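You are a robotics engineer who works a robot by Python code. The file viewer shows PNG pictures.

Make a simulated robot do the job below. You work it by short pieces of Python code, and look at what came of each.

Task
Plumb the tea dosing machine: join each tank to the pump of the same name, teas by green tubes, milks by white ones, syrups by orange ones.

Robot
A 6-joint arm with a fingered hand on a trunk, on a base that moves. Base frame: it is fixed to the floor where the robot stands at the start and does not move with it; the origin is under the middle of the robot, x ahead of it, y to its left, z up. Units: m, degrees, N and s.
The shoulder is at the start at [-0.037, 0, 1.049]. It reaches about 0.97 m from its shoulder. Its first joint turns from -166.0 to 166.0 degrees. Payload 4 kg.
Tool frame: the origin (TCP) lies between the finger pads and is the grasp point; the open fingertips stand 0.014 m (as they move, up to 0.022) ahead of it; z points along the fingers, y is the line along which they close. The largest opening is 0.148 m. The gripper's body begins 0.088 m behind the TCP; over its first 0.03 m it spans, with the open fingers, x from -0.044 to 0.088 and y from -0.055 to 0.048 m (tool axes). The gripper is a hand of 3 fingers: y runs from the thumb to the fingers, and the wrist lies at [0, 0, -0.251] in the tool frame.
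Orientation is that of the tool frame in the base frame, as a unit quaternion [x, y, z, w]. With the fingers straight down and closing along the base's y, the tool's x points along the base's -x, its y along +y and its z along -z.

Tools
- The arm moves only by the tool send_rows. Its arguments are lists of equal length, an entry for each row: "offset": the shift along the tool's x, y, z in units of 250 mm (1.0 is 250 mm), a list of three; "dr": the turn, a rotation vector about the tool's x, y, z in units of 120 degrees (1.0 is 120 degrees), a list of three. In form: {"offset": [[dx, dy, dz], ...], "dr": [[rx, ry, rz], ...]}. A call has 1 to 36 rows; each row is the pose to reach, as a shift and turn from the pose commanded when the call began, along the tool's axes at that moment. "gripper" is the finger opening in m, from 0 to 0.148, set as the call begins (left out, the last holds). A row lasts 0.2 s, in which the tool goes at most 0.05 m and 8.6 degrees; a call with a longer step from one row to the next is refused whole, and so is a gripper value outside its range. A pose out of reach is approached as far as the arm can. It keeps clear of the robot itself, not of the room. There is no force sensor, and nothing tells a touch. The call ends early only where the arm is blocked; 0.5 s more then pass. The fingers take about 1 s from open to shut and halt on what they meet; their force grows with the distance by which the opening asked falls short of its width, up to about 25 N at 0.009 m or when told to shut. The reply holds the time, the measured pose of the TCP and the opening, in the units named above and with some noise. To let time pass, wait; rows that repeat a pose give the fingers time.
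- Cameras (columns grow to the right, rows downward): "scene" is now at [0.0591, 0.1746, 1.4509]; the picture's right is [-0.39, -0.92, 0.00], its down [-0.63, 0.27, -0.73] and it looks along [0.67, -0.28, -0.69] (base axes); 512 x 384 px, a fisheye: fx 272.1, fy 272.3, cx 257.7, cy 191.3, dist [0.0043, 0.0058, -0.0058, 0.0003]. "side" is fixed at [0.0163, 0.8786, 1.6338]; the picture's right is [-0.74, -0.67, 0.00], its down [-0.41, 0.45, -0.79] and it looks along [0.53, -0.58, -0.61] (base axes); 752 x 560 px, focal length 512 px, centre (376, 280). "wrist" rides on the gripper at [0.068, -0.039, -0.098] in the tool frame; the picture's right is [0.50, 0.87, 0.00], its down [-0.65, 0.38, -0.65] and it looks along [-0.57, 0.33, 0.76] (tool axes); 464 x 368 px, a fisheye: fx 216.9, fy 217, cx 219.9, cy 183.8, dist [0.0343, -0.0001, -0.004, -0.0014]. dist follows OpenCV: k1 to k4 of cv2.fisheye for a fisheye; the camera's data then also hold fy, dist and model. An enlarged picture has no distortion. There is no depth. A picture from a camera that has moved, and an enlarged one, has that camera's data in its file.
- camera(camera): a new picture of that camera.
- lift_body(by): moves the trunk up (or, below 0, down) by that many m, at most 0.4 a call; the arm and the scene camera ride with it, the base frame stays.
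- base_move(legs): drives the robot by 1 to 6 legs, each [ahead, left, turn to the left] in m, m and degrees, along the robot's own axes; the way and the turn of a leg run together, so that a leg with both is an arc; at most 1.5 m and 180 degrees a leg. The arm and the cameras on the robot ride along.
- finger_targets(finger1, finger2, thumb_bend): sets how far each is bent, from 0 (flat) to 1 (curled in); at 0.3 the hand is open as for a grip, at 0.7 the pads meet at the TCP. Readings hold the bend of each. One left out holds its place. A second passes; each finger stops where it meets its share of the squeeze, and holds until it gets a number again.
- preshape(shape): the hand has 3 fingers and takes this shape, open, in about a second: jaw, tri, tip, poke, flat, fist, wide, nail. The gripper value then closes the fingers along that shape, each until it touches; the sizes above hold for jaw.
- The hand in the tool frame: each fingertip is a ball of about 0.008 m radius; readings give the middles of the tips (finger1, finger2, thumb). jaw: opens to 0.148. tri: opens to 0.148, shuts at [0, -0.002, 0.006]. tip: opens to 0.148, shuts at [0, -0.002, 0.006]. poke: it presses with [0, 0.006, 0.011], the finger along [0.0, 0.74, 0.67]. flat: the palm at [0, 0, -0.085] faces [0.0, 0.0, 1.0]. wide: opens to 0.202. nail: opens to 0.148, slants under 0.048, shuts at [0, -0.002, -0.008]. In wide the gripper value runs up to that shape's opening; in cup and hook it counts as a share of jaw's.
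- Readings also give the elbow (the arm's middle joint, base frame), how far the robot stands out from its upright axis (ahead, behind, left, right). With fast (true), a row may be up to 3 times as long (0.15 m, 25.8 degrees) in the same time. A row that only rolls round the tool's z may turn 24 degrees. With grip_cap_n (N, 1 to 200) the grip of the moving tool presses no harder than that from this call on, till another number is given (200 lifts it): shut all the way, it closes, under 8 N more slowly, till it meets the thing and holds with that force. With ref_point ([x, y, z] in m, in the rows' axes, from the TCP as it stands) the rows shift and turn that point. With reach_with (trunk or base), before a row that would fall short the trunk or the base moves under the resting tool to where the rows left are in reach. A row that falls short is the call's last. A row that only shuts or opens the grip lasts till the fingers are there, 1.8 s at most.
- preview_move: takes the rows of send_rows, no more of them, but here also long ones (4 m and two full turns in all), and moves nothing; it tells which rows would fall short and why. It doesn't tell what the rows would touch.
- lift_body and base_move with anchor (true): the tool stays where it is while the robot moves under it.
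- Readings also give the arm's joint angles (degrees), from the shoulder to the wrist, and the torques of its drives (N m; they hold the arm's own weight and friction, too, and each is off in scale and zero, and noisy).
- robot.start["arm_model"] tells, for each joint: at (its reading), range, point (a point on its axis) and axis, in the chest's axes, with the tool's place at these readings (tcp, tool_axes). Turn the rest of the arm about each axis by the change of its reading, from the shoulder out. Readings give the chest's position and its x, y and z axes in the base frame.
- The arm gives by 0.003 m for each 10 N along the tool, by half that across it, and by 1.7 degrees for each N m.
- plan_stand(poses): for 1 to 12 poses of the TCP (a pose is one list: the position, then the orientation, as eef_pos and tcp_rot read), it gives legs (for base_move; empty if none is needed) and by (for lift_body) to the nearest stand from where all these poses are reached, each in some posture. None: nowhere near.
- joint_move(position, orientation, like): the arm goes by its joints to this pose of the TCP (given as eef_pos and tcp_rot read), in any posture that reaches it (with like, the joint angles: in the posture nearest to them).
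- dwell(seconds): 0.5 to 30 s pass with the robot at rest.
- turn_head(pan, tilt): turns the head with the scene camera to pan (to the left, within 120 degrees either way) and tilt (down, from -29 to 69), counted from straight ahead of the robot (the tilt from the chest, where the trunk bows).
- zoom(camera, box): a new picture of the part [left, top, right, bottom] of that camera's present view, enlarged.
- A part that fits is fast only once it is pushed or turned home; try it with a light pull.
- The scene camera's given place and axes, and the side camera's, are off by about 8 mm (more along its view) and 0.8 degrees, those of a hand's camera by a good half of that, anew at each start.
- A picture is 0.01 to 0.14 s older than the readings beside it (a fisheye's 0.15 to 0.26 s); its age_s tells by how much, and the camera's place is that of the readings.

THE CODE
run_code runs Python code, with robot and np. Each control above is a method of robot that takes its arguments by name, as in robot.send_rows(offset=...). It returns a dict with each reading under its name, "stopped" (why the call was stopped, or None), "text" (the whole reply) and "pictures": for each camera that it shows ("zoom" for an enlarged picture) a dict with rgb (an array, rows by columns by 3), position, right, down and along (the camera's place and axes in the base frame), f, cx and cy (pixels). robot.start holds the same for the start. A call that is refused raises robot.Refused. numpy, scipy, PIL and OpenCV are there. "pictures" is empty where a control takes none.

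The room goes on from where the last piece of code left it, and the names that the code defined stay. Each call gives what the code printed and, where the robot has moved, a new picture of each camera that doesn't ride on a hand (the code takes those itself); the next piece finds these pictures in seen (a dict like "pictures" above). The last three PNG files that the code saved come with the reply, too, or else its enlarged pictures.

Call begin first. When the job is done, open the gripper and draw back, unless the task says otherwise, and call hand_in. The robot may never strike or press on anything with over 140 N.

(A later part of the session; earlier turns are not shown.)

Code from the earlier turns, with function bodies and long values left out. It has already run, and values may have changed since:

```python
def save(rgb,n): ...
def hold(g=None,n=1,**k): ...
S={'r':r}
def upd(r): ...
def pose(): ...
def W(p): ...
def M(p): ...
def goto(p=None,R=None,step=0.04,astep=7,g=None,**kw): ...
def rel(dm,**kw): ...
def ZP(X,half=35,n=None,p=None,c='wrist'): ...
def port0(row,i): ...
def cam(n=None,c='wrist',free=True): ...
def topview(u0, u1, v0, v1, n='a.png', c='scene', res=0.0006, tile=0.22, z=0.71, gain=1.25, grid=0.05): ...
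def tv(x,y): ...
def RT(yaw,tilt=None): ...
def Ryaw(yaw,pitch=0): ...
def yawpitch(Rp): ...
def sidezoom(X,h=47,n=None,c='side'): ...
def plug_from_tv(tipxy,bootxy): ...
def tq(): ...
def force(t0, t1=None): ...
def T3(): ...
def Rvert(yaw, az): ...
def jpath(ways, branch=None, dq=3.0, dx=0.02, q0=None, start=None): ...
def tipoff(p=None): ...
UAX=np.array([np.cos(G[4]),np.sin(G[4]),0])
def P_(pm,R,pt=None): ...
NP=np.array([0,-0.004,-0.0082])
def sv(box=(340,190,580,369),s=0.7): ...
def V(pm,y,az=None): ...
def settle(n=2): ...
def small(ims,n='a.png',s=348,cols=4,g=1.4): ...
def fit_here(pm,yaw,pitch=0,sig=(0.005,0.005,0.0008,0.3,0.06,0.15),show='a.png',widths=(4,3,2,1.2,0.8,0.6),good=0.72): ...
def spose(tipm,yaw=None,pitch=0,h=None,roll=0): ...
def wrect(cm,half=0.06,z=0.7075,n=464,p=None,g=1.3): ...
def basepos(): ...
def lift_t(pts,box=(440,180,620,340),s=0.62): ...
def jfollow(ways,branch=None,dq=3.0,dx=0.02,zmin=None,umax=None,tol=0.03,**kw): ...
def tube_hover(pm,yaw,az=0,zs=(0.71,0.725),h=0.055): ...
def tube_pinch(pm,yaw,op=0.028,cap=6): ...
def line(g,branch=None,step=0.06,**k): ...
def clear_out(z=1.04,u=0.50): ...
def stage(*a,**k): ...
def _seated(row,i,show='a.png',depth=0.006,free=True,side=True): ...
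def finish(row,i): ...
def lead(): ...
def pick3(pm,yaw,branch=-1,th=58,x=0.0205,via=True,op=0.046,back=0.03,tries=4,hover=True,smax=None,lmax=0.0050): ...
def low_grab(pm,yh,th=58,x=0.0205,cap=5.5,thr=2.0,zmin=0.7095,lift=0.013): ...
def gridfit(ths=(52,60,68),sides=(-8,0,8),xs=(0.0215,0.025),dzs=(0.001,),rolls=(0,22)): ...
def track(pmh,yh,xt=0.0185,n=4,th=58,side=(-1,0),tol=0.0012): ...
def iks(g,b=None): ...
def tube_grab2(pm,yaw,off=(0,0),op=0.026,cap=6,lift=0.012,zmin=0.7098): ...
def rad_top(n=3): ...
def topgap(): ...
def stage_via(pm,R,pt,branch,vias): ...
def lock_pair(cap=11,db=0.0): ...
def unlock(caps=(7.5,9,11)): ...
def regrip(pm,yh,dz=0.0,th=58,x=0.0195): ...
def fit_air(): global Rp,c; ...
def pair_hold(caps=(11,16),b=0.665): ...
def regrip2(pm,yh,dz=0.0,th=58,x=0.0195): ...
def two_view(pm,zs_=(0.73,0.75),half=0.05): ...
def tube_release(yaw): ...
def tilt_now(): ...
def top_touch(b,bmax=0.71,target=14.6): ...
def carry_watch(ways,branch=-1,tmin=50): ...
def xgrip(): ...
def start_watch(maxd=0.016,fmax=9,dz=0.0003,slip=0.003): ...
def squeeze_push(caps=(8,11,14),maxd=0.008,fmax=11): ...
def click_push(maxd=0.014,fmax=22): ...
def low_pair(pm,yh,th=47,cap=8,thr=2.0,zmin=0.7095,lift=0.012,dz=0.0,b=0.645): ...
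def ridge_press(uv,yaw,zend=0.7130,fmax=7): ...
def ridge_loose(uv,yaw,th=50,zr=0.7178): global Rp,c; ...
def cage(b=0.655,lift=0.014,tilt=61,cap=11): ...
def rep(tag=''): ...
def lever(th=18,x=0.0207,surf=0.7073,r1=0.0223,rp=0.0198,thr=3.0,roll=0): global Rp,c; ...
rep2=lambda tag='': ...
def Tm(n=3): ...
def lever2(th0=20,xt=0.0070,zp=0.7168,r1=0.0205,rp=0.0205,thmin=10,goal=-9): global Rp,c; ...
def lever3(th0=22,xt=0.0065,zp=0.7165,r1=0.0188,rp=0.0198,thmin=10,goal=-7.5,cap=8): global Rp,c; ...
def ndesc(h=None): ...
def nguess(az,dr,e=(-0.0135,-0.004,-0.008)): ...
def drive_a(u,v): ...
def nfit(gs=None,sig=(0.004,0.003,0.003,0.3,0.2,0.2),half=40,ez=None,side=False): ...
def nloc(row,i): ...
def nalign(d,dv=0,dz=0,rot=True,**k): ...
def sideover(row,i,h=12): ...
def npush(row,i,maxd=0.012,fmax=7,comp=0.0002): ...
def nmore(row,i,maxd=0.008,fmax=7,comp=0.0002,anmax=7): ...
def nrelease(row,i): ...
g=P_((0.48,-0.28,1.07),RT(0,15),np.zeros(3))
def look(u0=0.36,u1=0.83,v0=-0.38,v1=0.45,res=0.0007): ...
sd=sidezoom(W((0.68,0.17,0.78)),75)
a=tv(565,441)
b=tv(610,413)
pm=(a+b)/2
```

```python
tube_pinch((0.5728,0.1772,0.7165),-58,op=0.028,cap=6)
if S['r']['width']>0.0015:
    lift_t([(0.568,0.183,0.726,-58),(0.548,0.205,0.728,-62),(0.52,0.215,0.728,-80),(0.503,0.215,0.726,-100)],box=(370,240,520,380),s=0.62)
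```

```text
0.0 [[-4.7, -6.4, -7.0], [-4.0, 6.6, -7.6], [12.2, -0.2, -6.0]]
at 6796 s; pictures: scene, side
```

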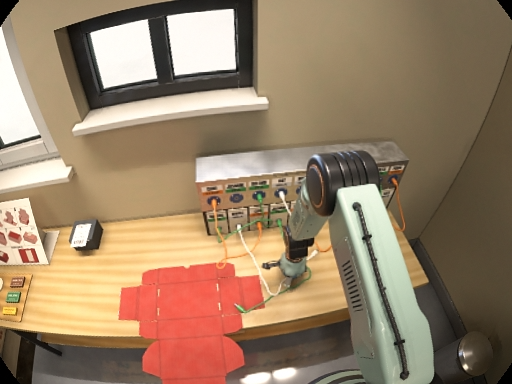

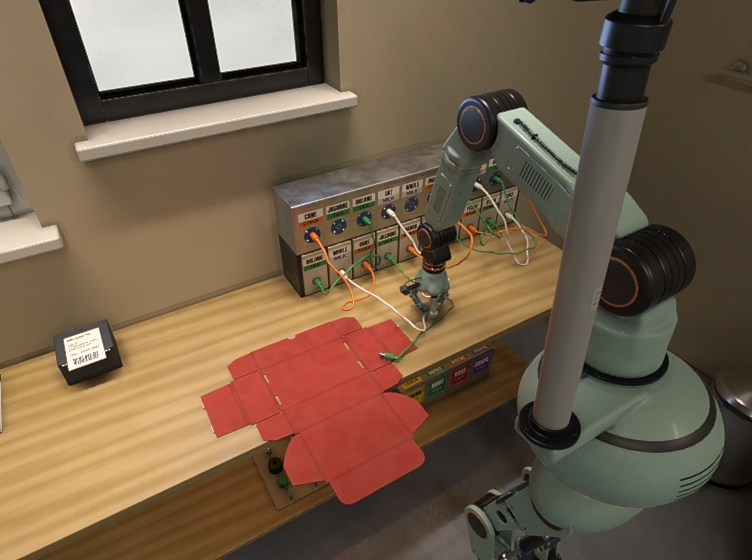

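```python
X=pose()[0];ims=[ZP(X,56)['rgb'],sidezoom(X,20)['rgb']];rel((0,0,0.008),step=0.004);settle(1);X=pose()[0];ims+=[ZP(X,56)['rgb'],sidezoom(X,20)['rgb']];print(S['r']['width']);small(ims,s=400,g=1.3)
```

```text
0.0
at 6797 s; pictures: scene, side, a.png
```

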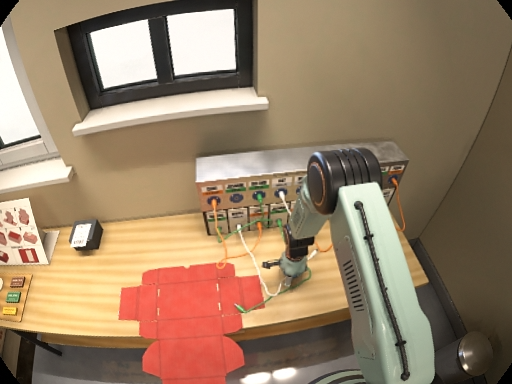

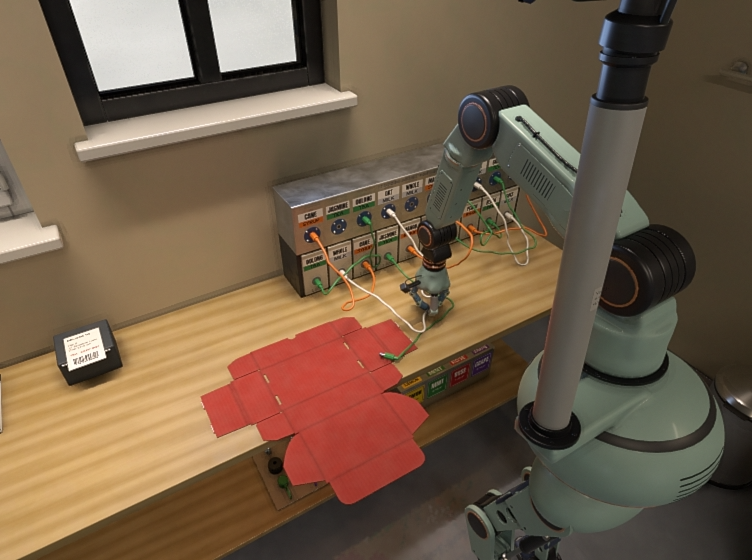

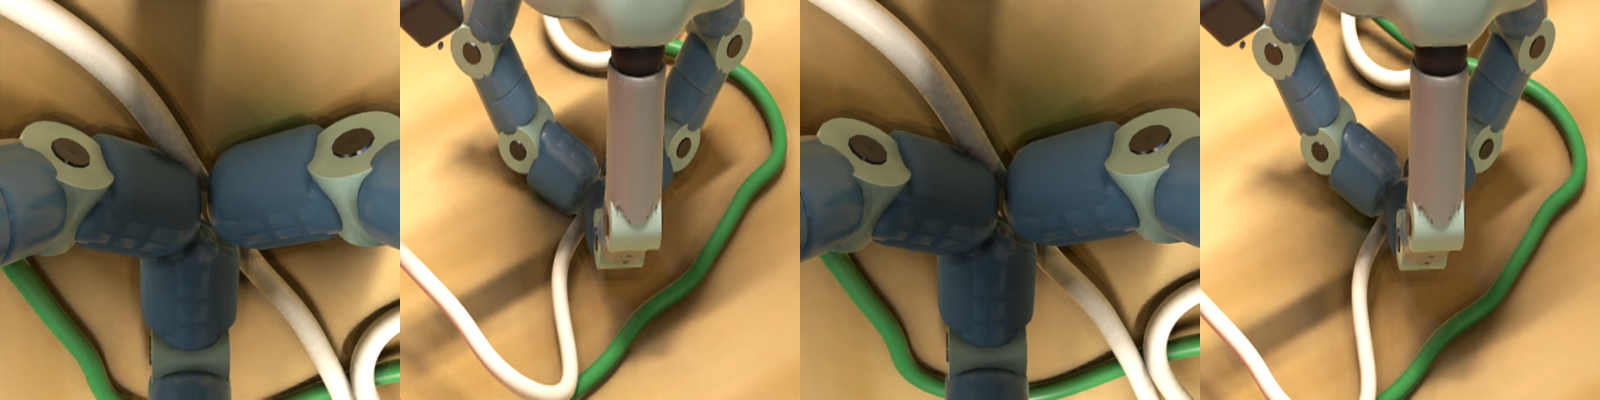

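```python
goto(*V((0.563,0.192,0.735),-58),step=0.005);settle(1);X=pose()[0];ims=[ZP(X,70)['rgb'],sidezoom(X,30)['rgb']];print(S['r']['width']);small(ims,s=464,g=1.3)
```

```text
0.0
at 6799 s; pictures: scene, side, a.png
```

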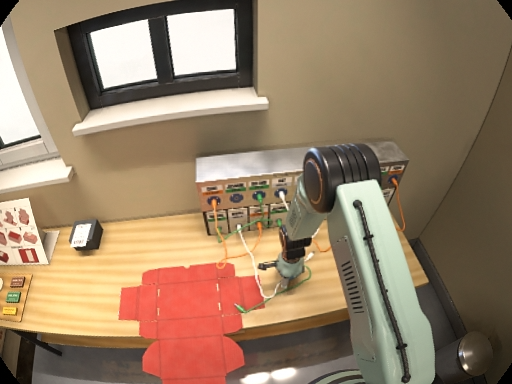

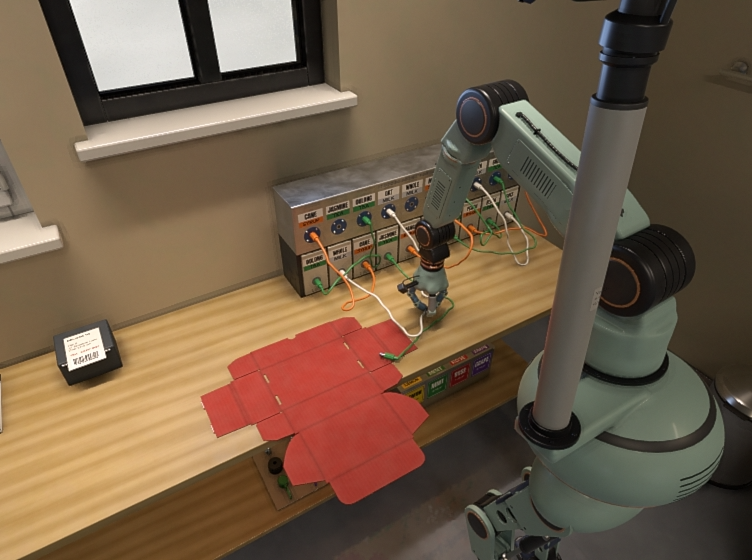

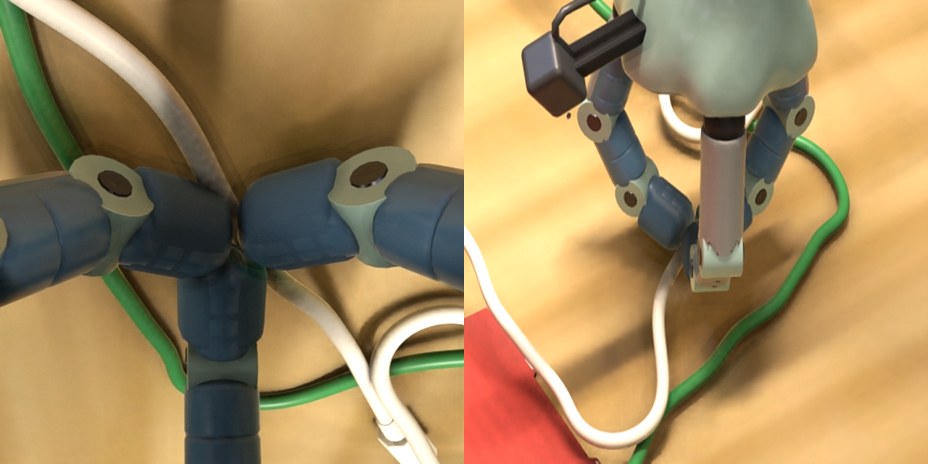

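```python
lift_t([(0.545,0.195,0.733,-70),(0.52,0.205,0.731,-85),(0.503,0.215,0.728,-100)],box=(370,240,520,380),s=0.62)
p=cam();save(p['rgb'],'b.png')
```

```text
0.0 0.0 0.0
at 6805 s; pictures: scene, side, a.png, b.png
```

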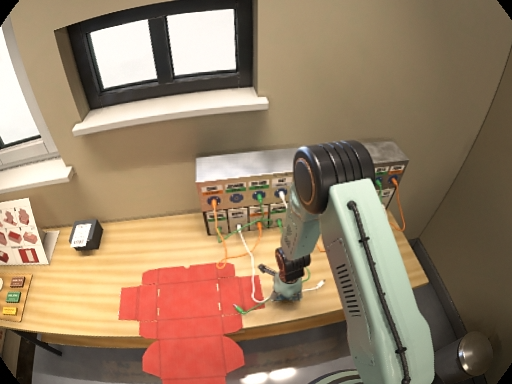

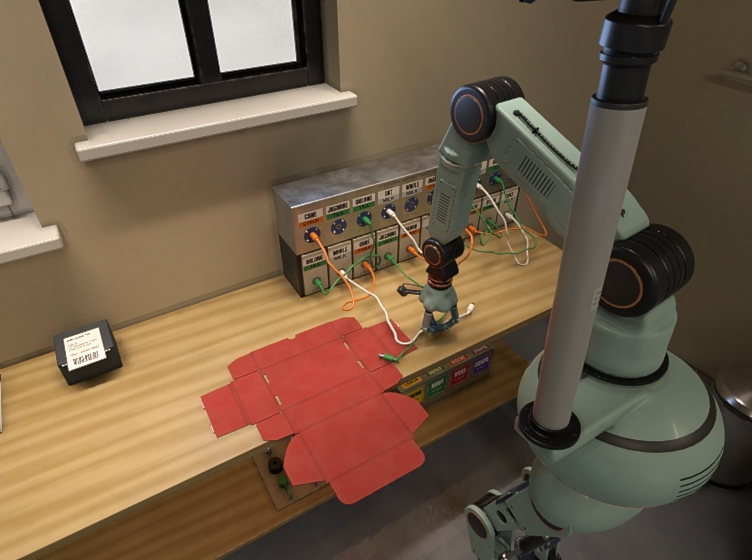

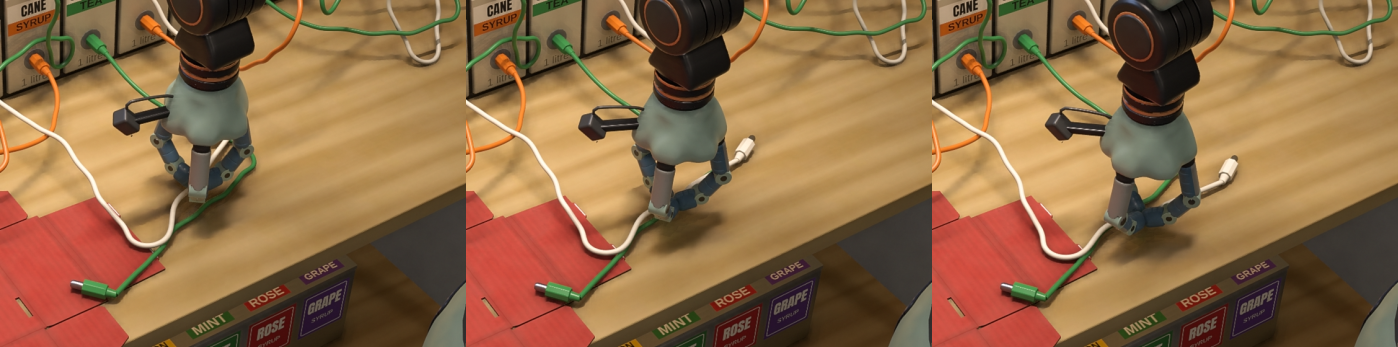

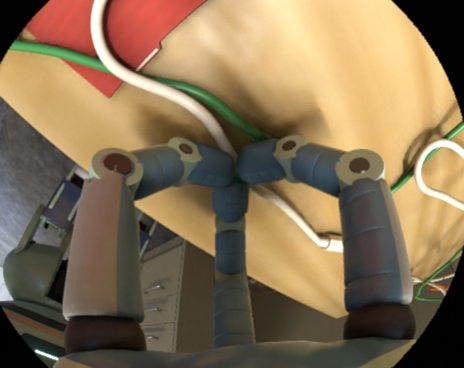

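```python
lift_t([(0.495,0.24,0.722,-98),(0.492,0.275,0.720,-95)],box=(370,260,520,400),s=0.62)
p=cam();save(wrect((0.49,0.17),0.13,0.711,p=cam(c='side'),n=520),'b.png')
```

```text
0.0 0.0
at 6809 s; pictures: scene, side, a.png, b.png
```

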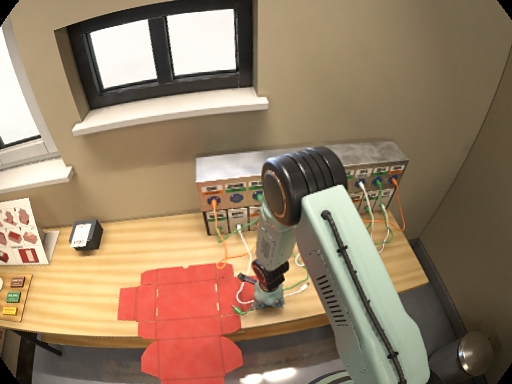

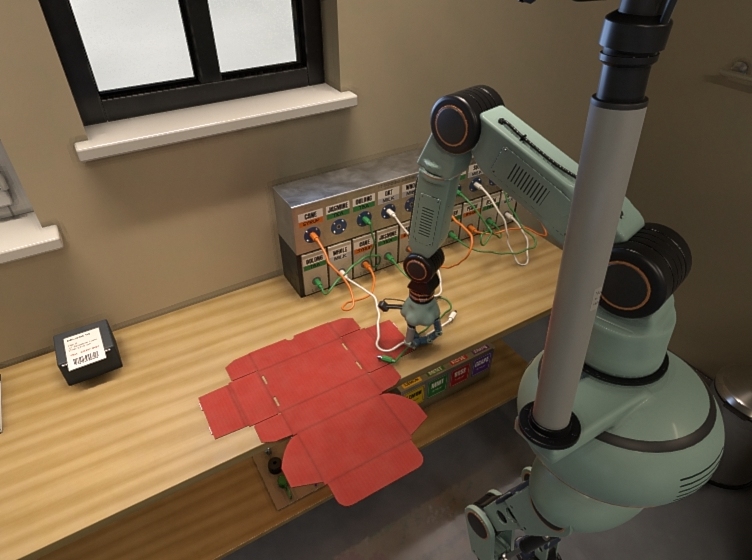

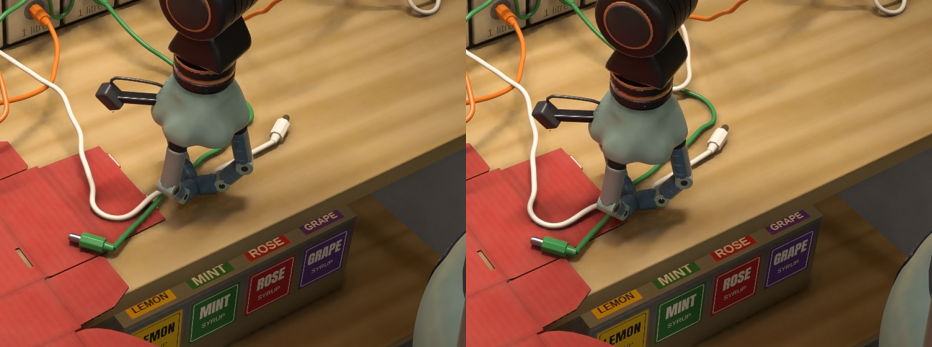

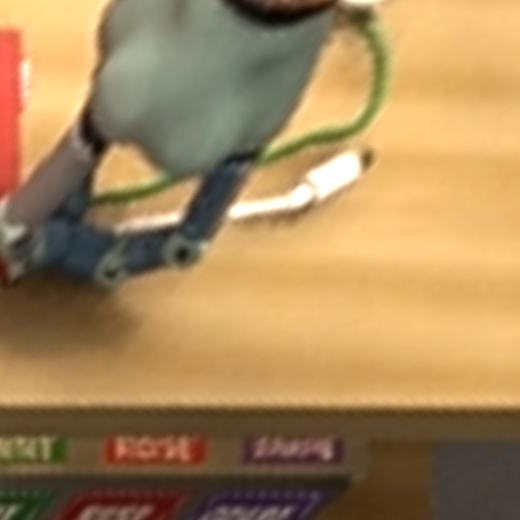

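```python
rel((0,0,0.007),step=0.004);upd(hold(0.02,n=3));upd(hold(0.045,n=3));rel((0,0,0.03),step=0.008);im=ZP(pose()[0],80)['rgb'];upd(hold(0.06,n=2));rel((0,0,0.04),step=0.01);save(im,'b.png')
look(0.20,0.83,-0.05,0.83,res=0.0008)
```

```text
at 6823 s; pictures: scene, side, b.png, a.png
```

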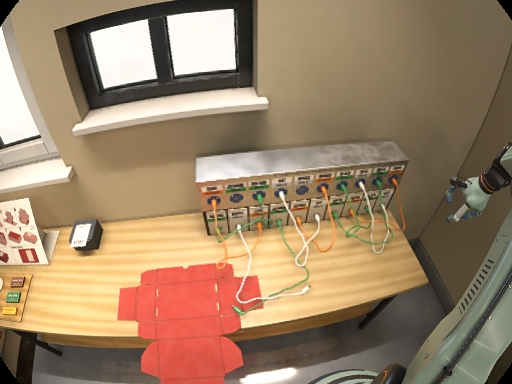

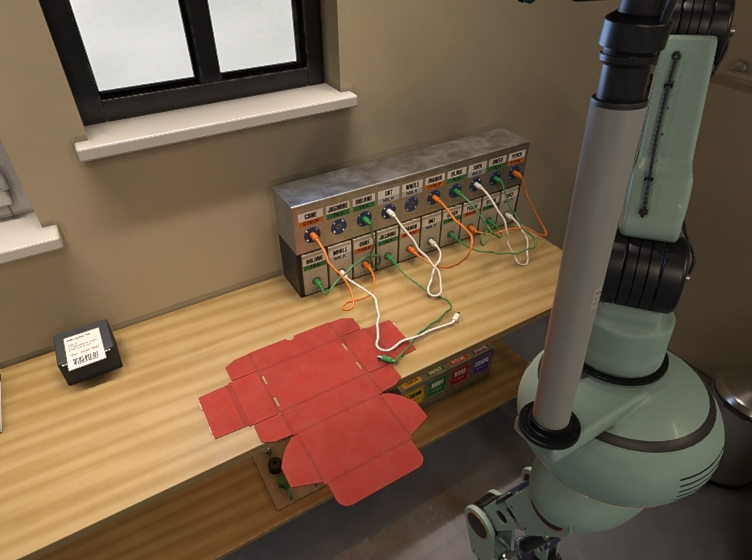

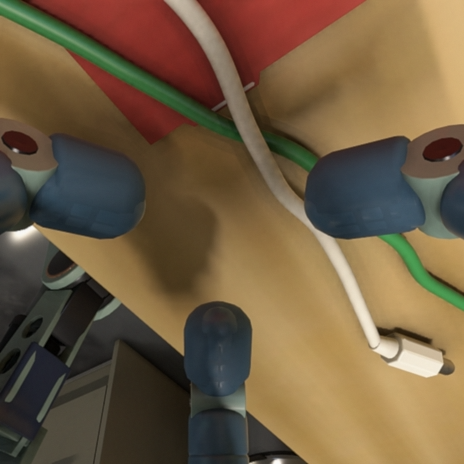

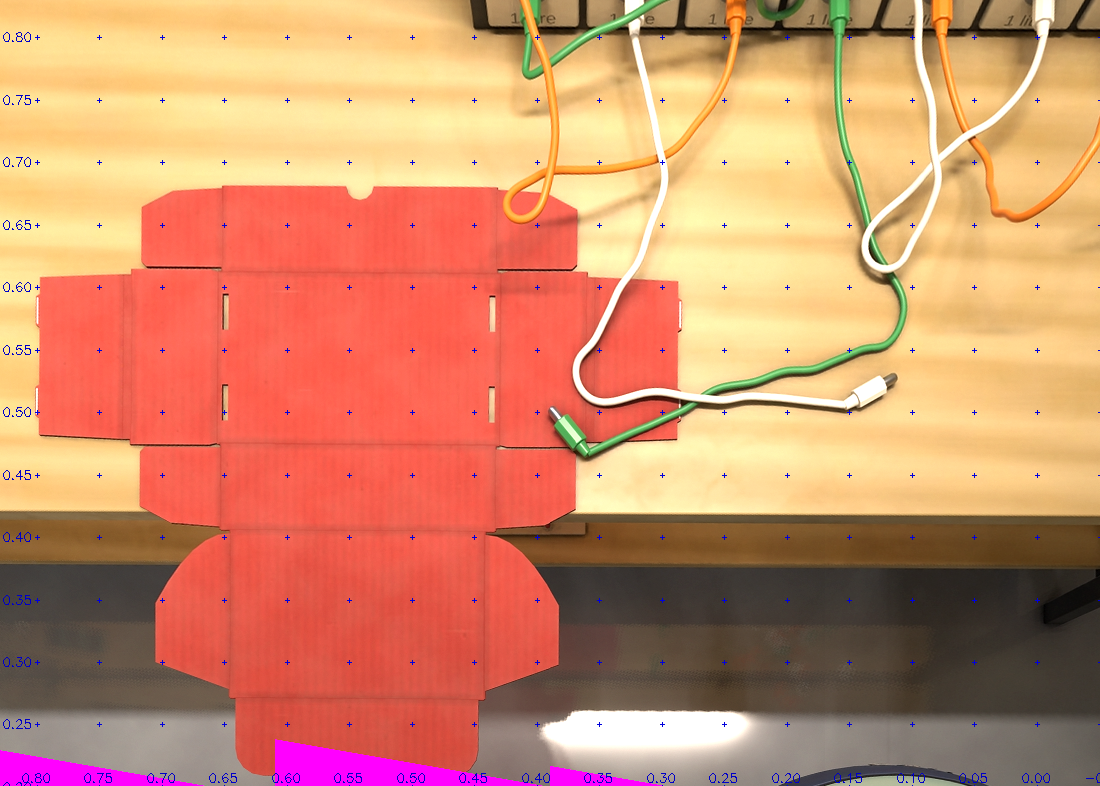

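```python
pm,yaw=plug_from_tv((895,377),(848,404));print(pm,yaw)
S['az']=180;print(iks(V((0.508,0.153,0.712),-75)))
upd(robot.preshape(shape='nail'));upd(hold(0.046,n=1));stage(np.array([0.48,0.19,0.71]),Rvert(-75,180),NP,1)
jfollow([V((0.48,0.19,0.90),-75),V((0.485,0.185,0.79),-75),V((0.505,0.16,0.765),-75)],1,dq=3,dx=0.022);settle(2)
fit_here(pm,yaw,show=None);c,Rp=S['tp'];J=M(c-0.0337*Rp[:,0]);print(J)
small(S['ims']+[wrect(J,0.06,0.7115,p=cam()),cam()['rgb']],s=464,g=1)
```

```text
[0.5154 0.1367 0.712 ] -60.124007308310546
[[2, 58, 0, 111, 2, 5, -19]]
plug [0.5146 0.1377 0.7135] [-60.   -2.7] {'x': [-1.3, 0.5, 1.5, 1.8, 2.5, -0.9], 'inl': 108, 'n': 129, 'mad': 0.077}
[0.5048 0.1548 0.7144]
at 6835 s; pictures: scene, side, a.png
```

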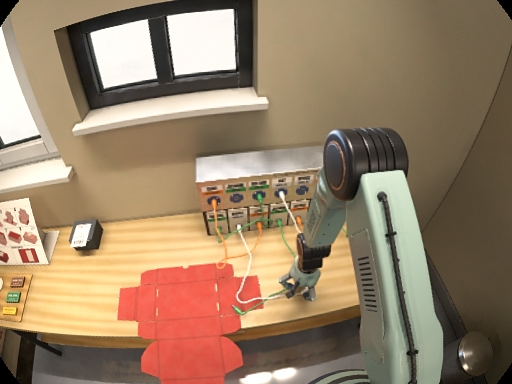

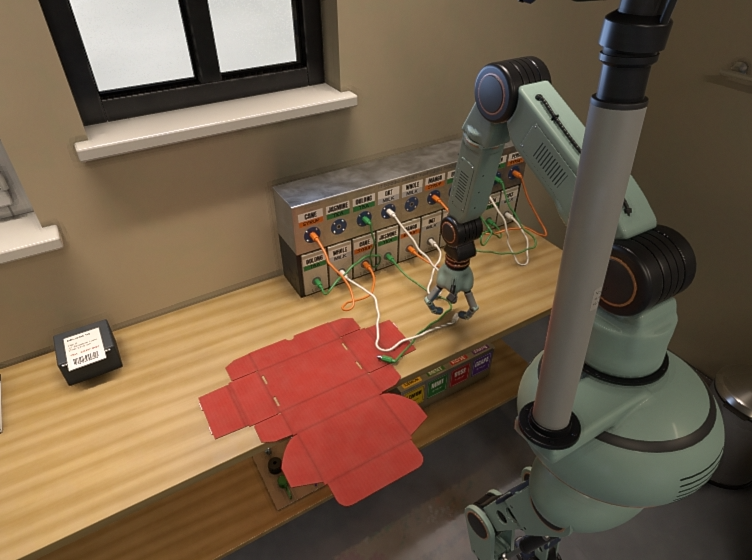

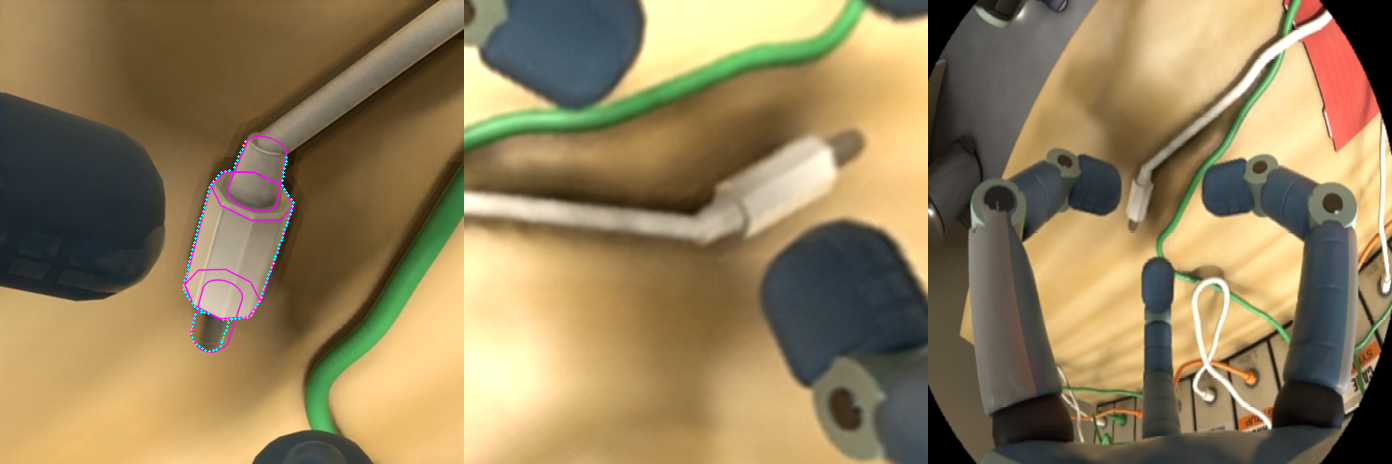

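```python
y=-77;d=M(Ryaw(y)[:,0]);l=M(Ryaw(y)[:,1]);pm=J-0.003*d+0.005*l
w=tube_grab2(pm,y,op=0.044,cap=6,lift=0.008,zmin=0.7115);print(T3());ims=list(S['ims'])
ims+=nfit([nguess(a,0,e=(-0.003,-0.004,-0.006)) for a in(165,180,195)]);small(ims,s=464,g=1.1)
```

```text
[(0.7136, 0.1), (0.7128, 2.0)] width 0.0042 0.0043
[[-3.6, -8.6, -7.3], [-6.4, 10.5, -7.4], [9.1, 0.4, -6.7]]
az 186.1 droop -0.8 boot end [-4.  -3.5 -5.8] tip [-51.2  -8.6  -6.5] 98 131 0.056 | world [-83.2   0.9] 0.0043
at 6848 s; pictures: scene, side, a.png
```

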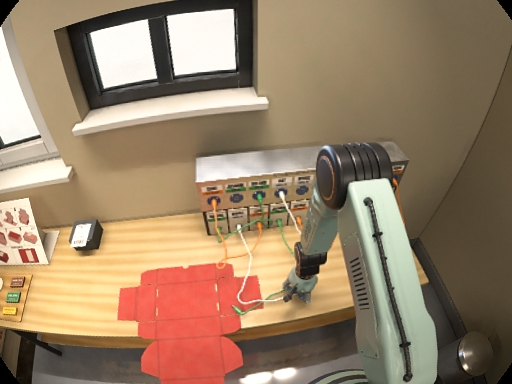

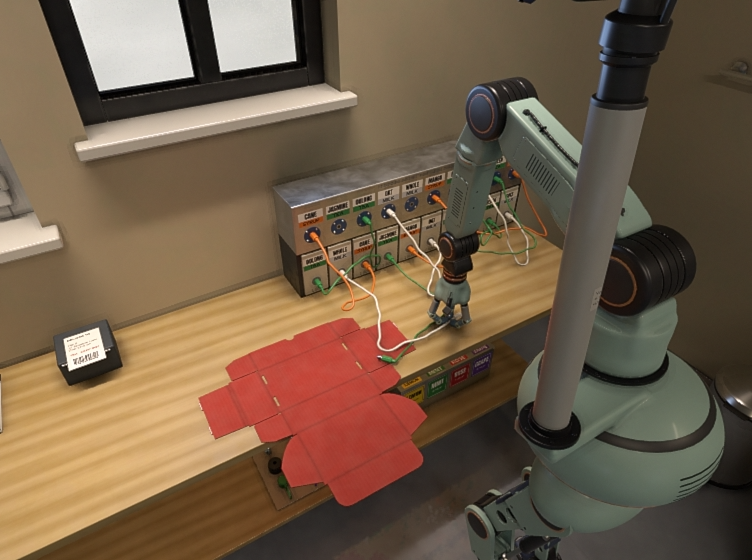

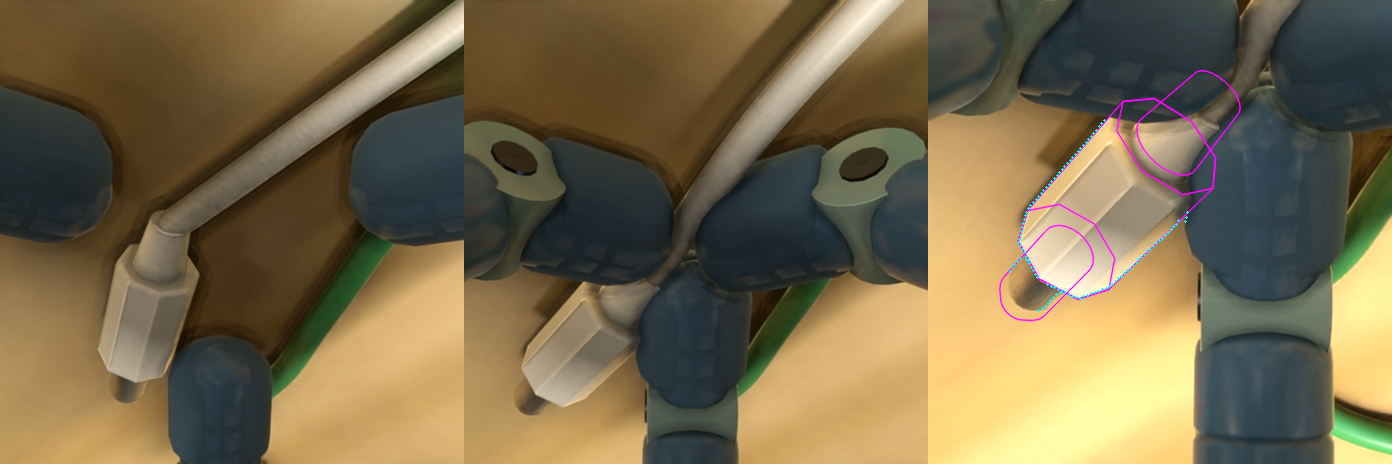

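```python
rel((0,0,-0.0072),step=0.003);upd(hold(0.02,n=3));rel(-0.006*d+[0,0,0.001],step=0.003);settle(1)
ims=list(nfit([nguess(a,0,e=(-0.01,-0.004,-0.007)) for a in(170,183)],ez=-0.0065));ims.append(ZP(pose()[0],56)['rgb']);small(ims,s=464,g=1.1)
```

```text
az 193.0 droop -1.2 boot end [-10.1  -4.5  -6.5] tip [-56.4 -15.2  -7.5] 26 184 0.182 | world [-90.    1.3] 0.0198
at 6851 s; pictures: scene, side, a.png
```

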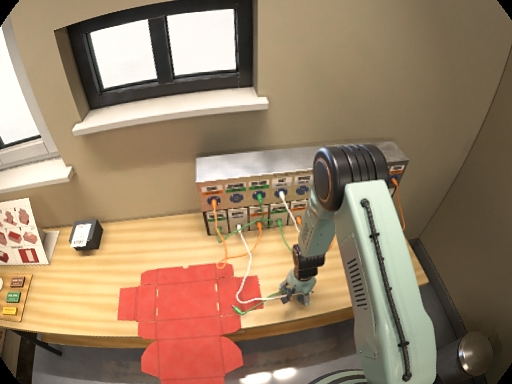

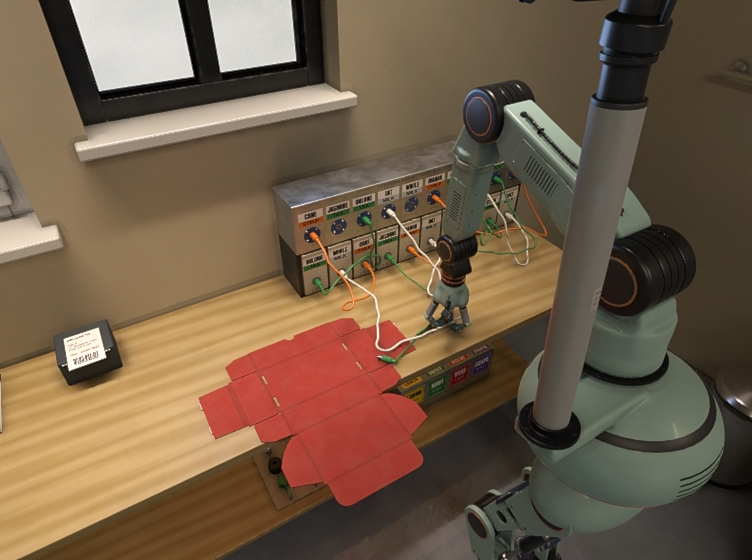

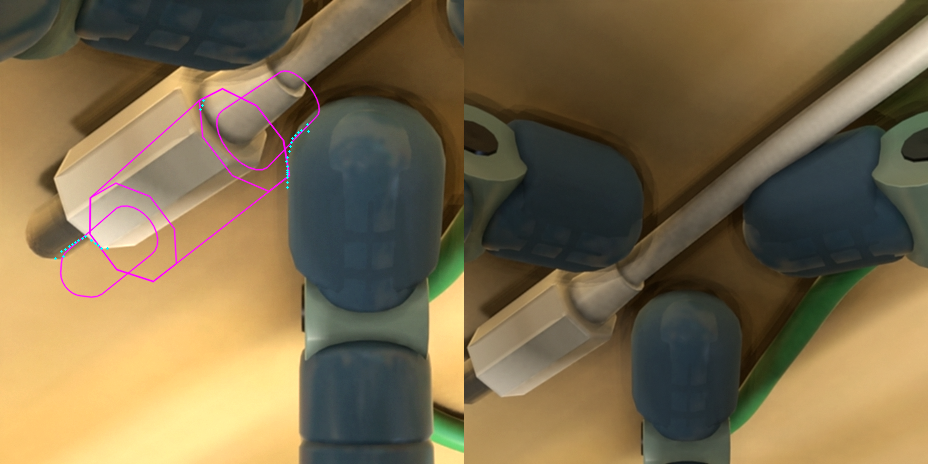

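```python
ims=list(nfit([nguess(a,0,e=(-0.008,-0.006,-0.0065)) for a in(198,208)],ez=-0.0065))
pp,RR=S['p']['tool'];c=pp+RR@S['h'][0];Rp=RR@S['h'][1];y=yawpitch(Rp)[0];print(y,S['info'])
if S['info']['inl']>70:
    pm=M(c)-0.0478*M(Ryaw(y)[:,0]);pm[2]=0.7145;upd(hold(0.024,n=1));goto(*V(pm,y),step=0.003,astep=4);settle(1);t0=tq();log=[]
    for z in np.arange(0.7137,0.7110,-0.0007):
        pm[2]=z;goto(*V(pm,y));upd(hold(n=1));F=force(t0);log.append((round(float(z),4),round(float(F[2]),1)))
        if F[2]>1.5: break
    upd(hold(0.0,n=1,grip_cap_n=8));upd(hold(n=2));rel((0,0,0.02),step=0.006);settle(1);print(log,T3())
    ims+=nfit([nguess(a,0,e=(-0.014,-0.003,-0.0055)) for a in(178,188)])
small(ims,s=464,g=1.1)
```

```text
az 197.3 droop 2.5 boot end [-7.7 -8.2 -7.6] tip [-53.  -22.3  -5.6] 149 162 0.153 | world [-94.4  -2.4] 0.0198
-94.3948005181746 {'x': [0.4, -1.9, 0.2, 9.0, 2.5, 0.5], 'inl': 149, 'n': 162, 'mad': 0.153}
[(0.7137, 0.9), (0.713, 2.3)] [[-4.3, -10.1, -7.8], [-4.3, 8.7, -8.1], [11.8, -0.7, -7.3]]
az 187.5 droop 5.5 boot end [-17.   -3.7  -6.5] tip [-63.9  -9.9  -1.9] 119 155 0.15 | world [-101.8   -5.5] 0.0042
at 6858 s; pictures: scene, side, a.png
```

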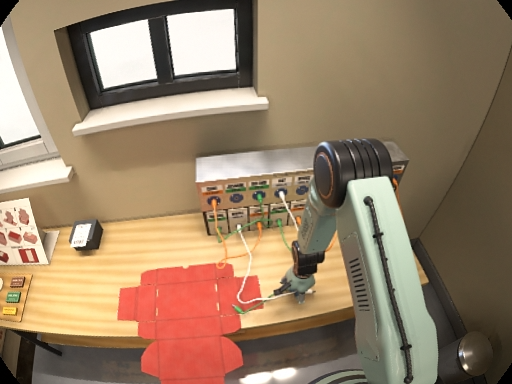

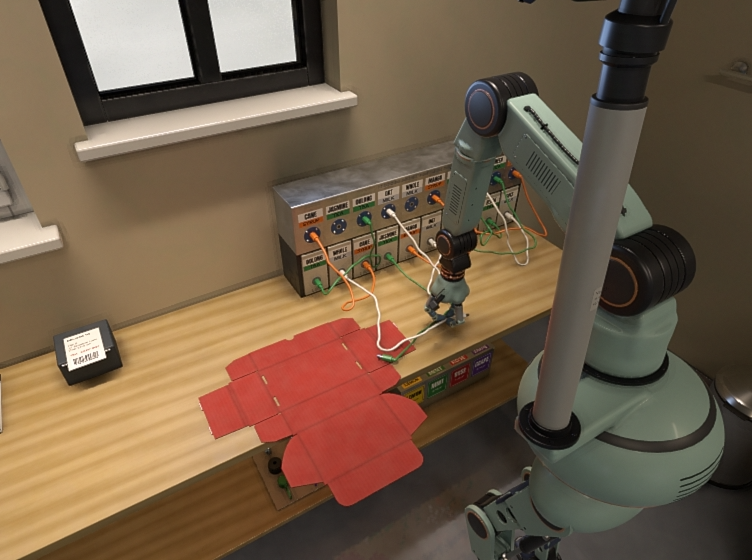

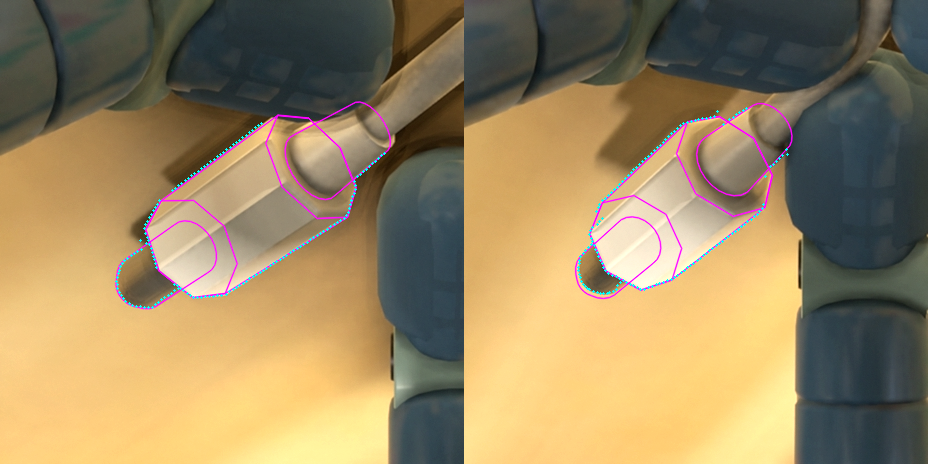

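```python
S['ez']=-0.0065;ims=[];sims=[]
for w in [(0.495,0.19,0.79,-85),(0.495,0.20,0.87,-60),(0.51,0.20,0.945,-30),(0.58,0.16,0.96,-5)]:
    jfollow([V(w[:3],w[3])],1,dq=2.2,dx=0.016);settle(1);ims+=nfit()
    if S['r']['width']<0.0015: break
small(ims,s=348,g=1);save(sv((300,170,540,380),1.0),'b.png')
```

```text
az 187.8 droop 7.8 boot end [-17.7  -4.2  -7.1] tip [-64.3 -10.6  -0.7] 144 148 0.073 | world [-92.8  -7.8] 0.0043
az 189.6 droop 7.6 boot end [-17.2  -4.5  -7.5] tip [-63.6 -12.4  -1.2] 148 151 0.099 | world [-69.7  -7.5] 0.0043
az 192.2 droop 6.3 boot end [-17.   -4.5  -7.2] tip [-63.1 -14.5  -2. ] 133 154 0.081 | world [-42.3  -6.5] 0.0043
az 193.2 droop 7.7 boot end [-18.6  -4.4  -6.8] tip [-64.4 -15.2  -0.4] 118 151 0.115 | world [-18.4  -7.6] 0.0043
at 6867 s; pictures: scene, side, a.png, b.png
```

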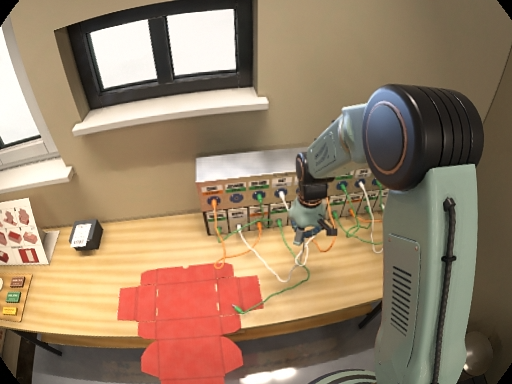

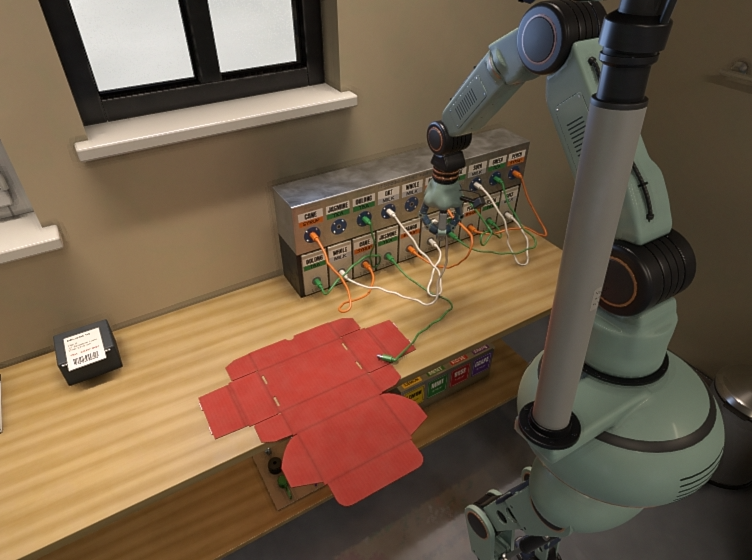

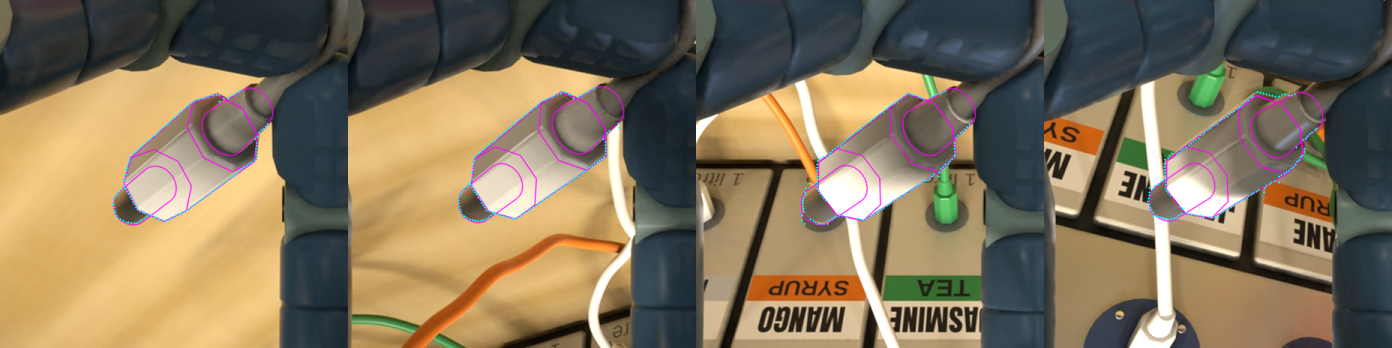

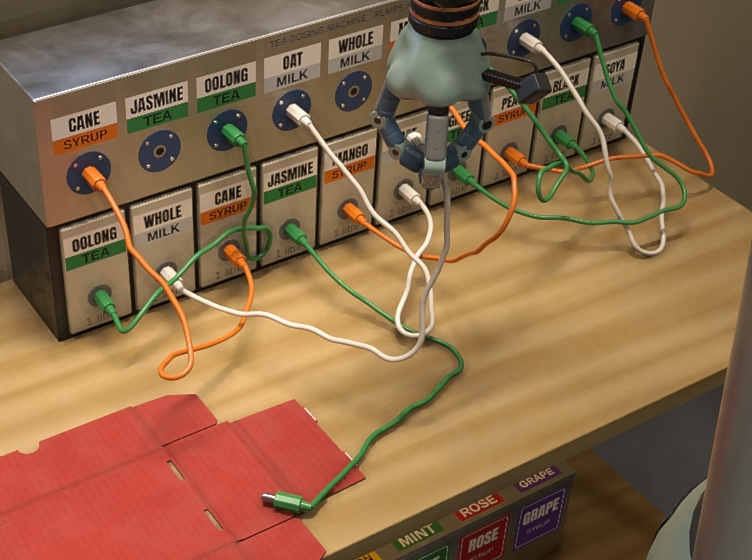

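```python
X=port0('P',4);S['noff']=np.zeros(3);ims=[]
for o in [(-0.085,0.008,0.045),(-0.045,0.002,0.018),(-0.03,0,0.001)]:
    jfollow([spose(X+o)],1,dq=2.2,dx=0.012);settle(1);ims+=nfit()
ims.append(nloc('P',4));small(ims+[S['p']['rgb'],sidezoom(W(X-UAX*0.06),40)['rgb']],s=400,g=1);print(S['r']['joint angles'])
```

```text
az 193.0 droop 7.8 boot end [-18.6  -4.5  -6.8] tip [-64.4 -15.1  -0.3] 124 153 0.076 | world [-0.1 -0.1] 0.0043
az 192.7 droop 7.2 boot end [-17.5  -4.7  -7. ] tip [-63.5 -15.   -1.1] 114 154 0.127 | world [0.2 0.5] 0.0043
az 192.9 droop 7.4 boot end [-17.8  -4.4  -7. ] tip [-63.7 -14.9  -0.9] 123 153 0.086 | world [-0.5 -0.3] 0.0043
socket [-0.   0.   0.5] 0.91 4.46 0.08 True
tipoff [-30.5  -0.3   1. ]
[7.4, 47.1, 0.0, 82.6, 2.6, 38.4, -111.7]
at 6873 s; pictures: scene, side, a.png
```

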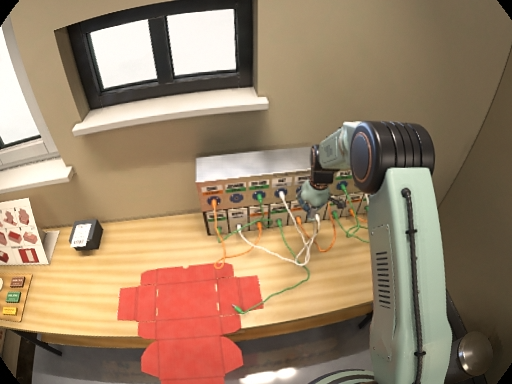

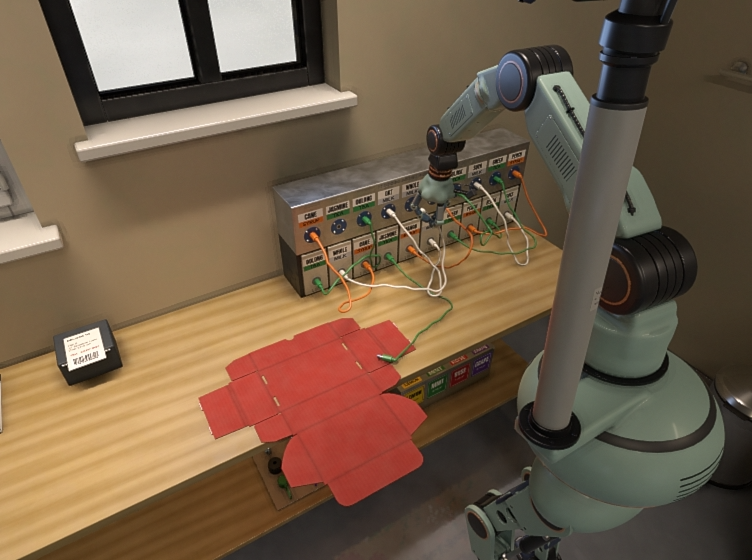

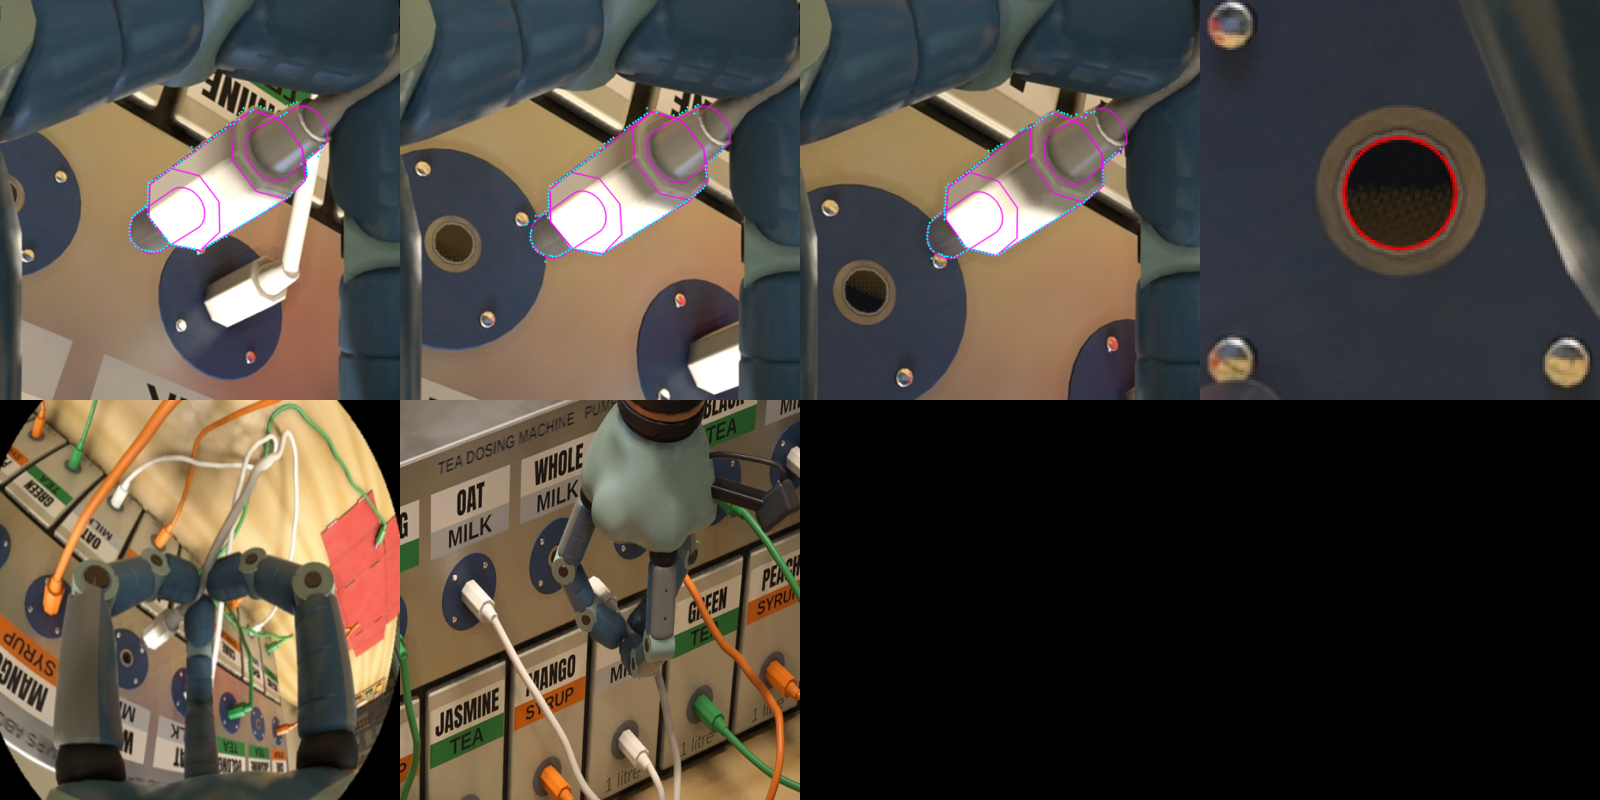

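```python
nalign(0.014);settle(2);ims=list(nfit());nloc('P',4);nalign(0.004);settle(2);ims+=nfit();pp,RR=S['p']['tool'];S['sock_t']=RR.T@(W(port0('P',4)+S['noff'])-pp);print(tipoff()*1e3)
nalign(0.003,rot=False);settle(1);ims+=nfit();pp,RR=S['p']['tool'];S['sock_t']=RR.T@(W(port0('P',4)+S['noff'])-pp);o=tipoff();print(o*1e3)
if np.abs(o[1:]).max()<0.0012: ims+=npush('P',4,maxd=0.008,fmax=4)
small(ims+[sidezoom(W(X-UAX*0.015),16)['rgb']],s=400,g=1)
```

```text
az 193.5 droop 6.0 boot end [-17.3  -4.3  -6.8] tip [-63.3 -15.3  -1.8] 129 156 0.09 | world [-1.1  1.2] 0.0043
socket [-0.   0.7  0.1] 0.59 4.46 0.07 True
tipoff [-14.3  -1.6   0.7]
az 192.8 droop 7.3 boot end [-17.4  -4.5  -7.2] tip [-63.3 -15.   -1.2] 139 153 0.129 | world [ 0.5 -0.9] 0.0043
[-3.8066 -0.0488  0.0488]
az 192.7 droop 7.3 boot end [-17.2  -4.6  -7.3] tip [-63.2 -15.   -1.3] 140 152 0.127 | world [ 0.6 -1. ] 0.0043
[-3.0766 -0.14   -0.3831]
az 196.4 droop 2.0 boot end [-15.9  -3.5  -6. ] tip [-61.4 -16.8  -4.4] 123 169 0.105 | world [-3.   4.4] 0.0043
     (2, 1.4, 0.0, -0.1, -0.3) tip [-3.3 -2.1  2.6] bent 6.4
az 195.7 droop 2.6 boot end [-15.3  -3.8  -6.7] tip [-61.  -16.6  -4.5] 127 170 0.088 | world [-2.3  3.8] 0.0043
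     (4, 4.8, 0.2, -0.2, -0.7) tip [-1.1 -2.3  2.8] bent 5.5
az 198.4 droop -1.8 boot end [-14.   -2.9  -6. ] tip [-59.1 -17.8  -7.5] 119 172 0.062 | world [-5.   7.9] 0.0043
     (6, 5.7, 0.0, 0.1, -0.9) tip [-1.5 -3.2  5.1] bent 10.7
at 6879 s; pictures: scene, side, a.png
```

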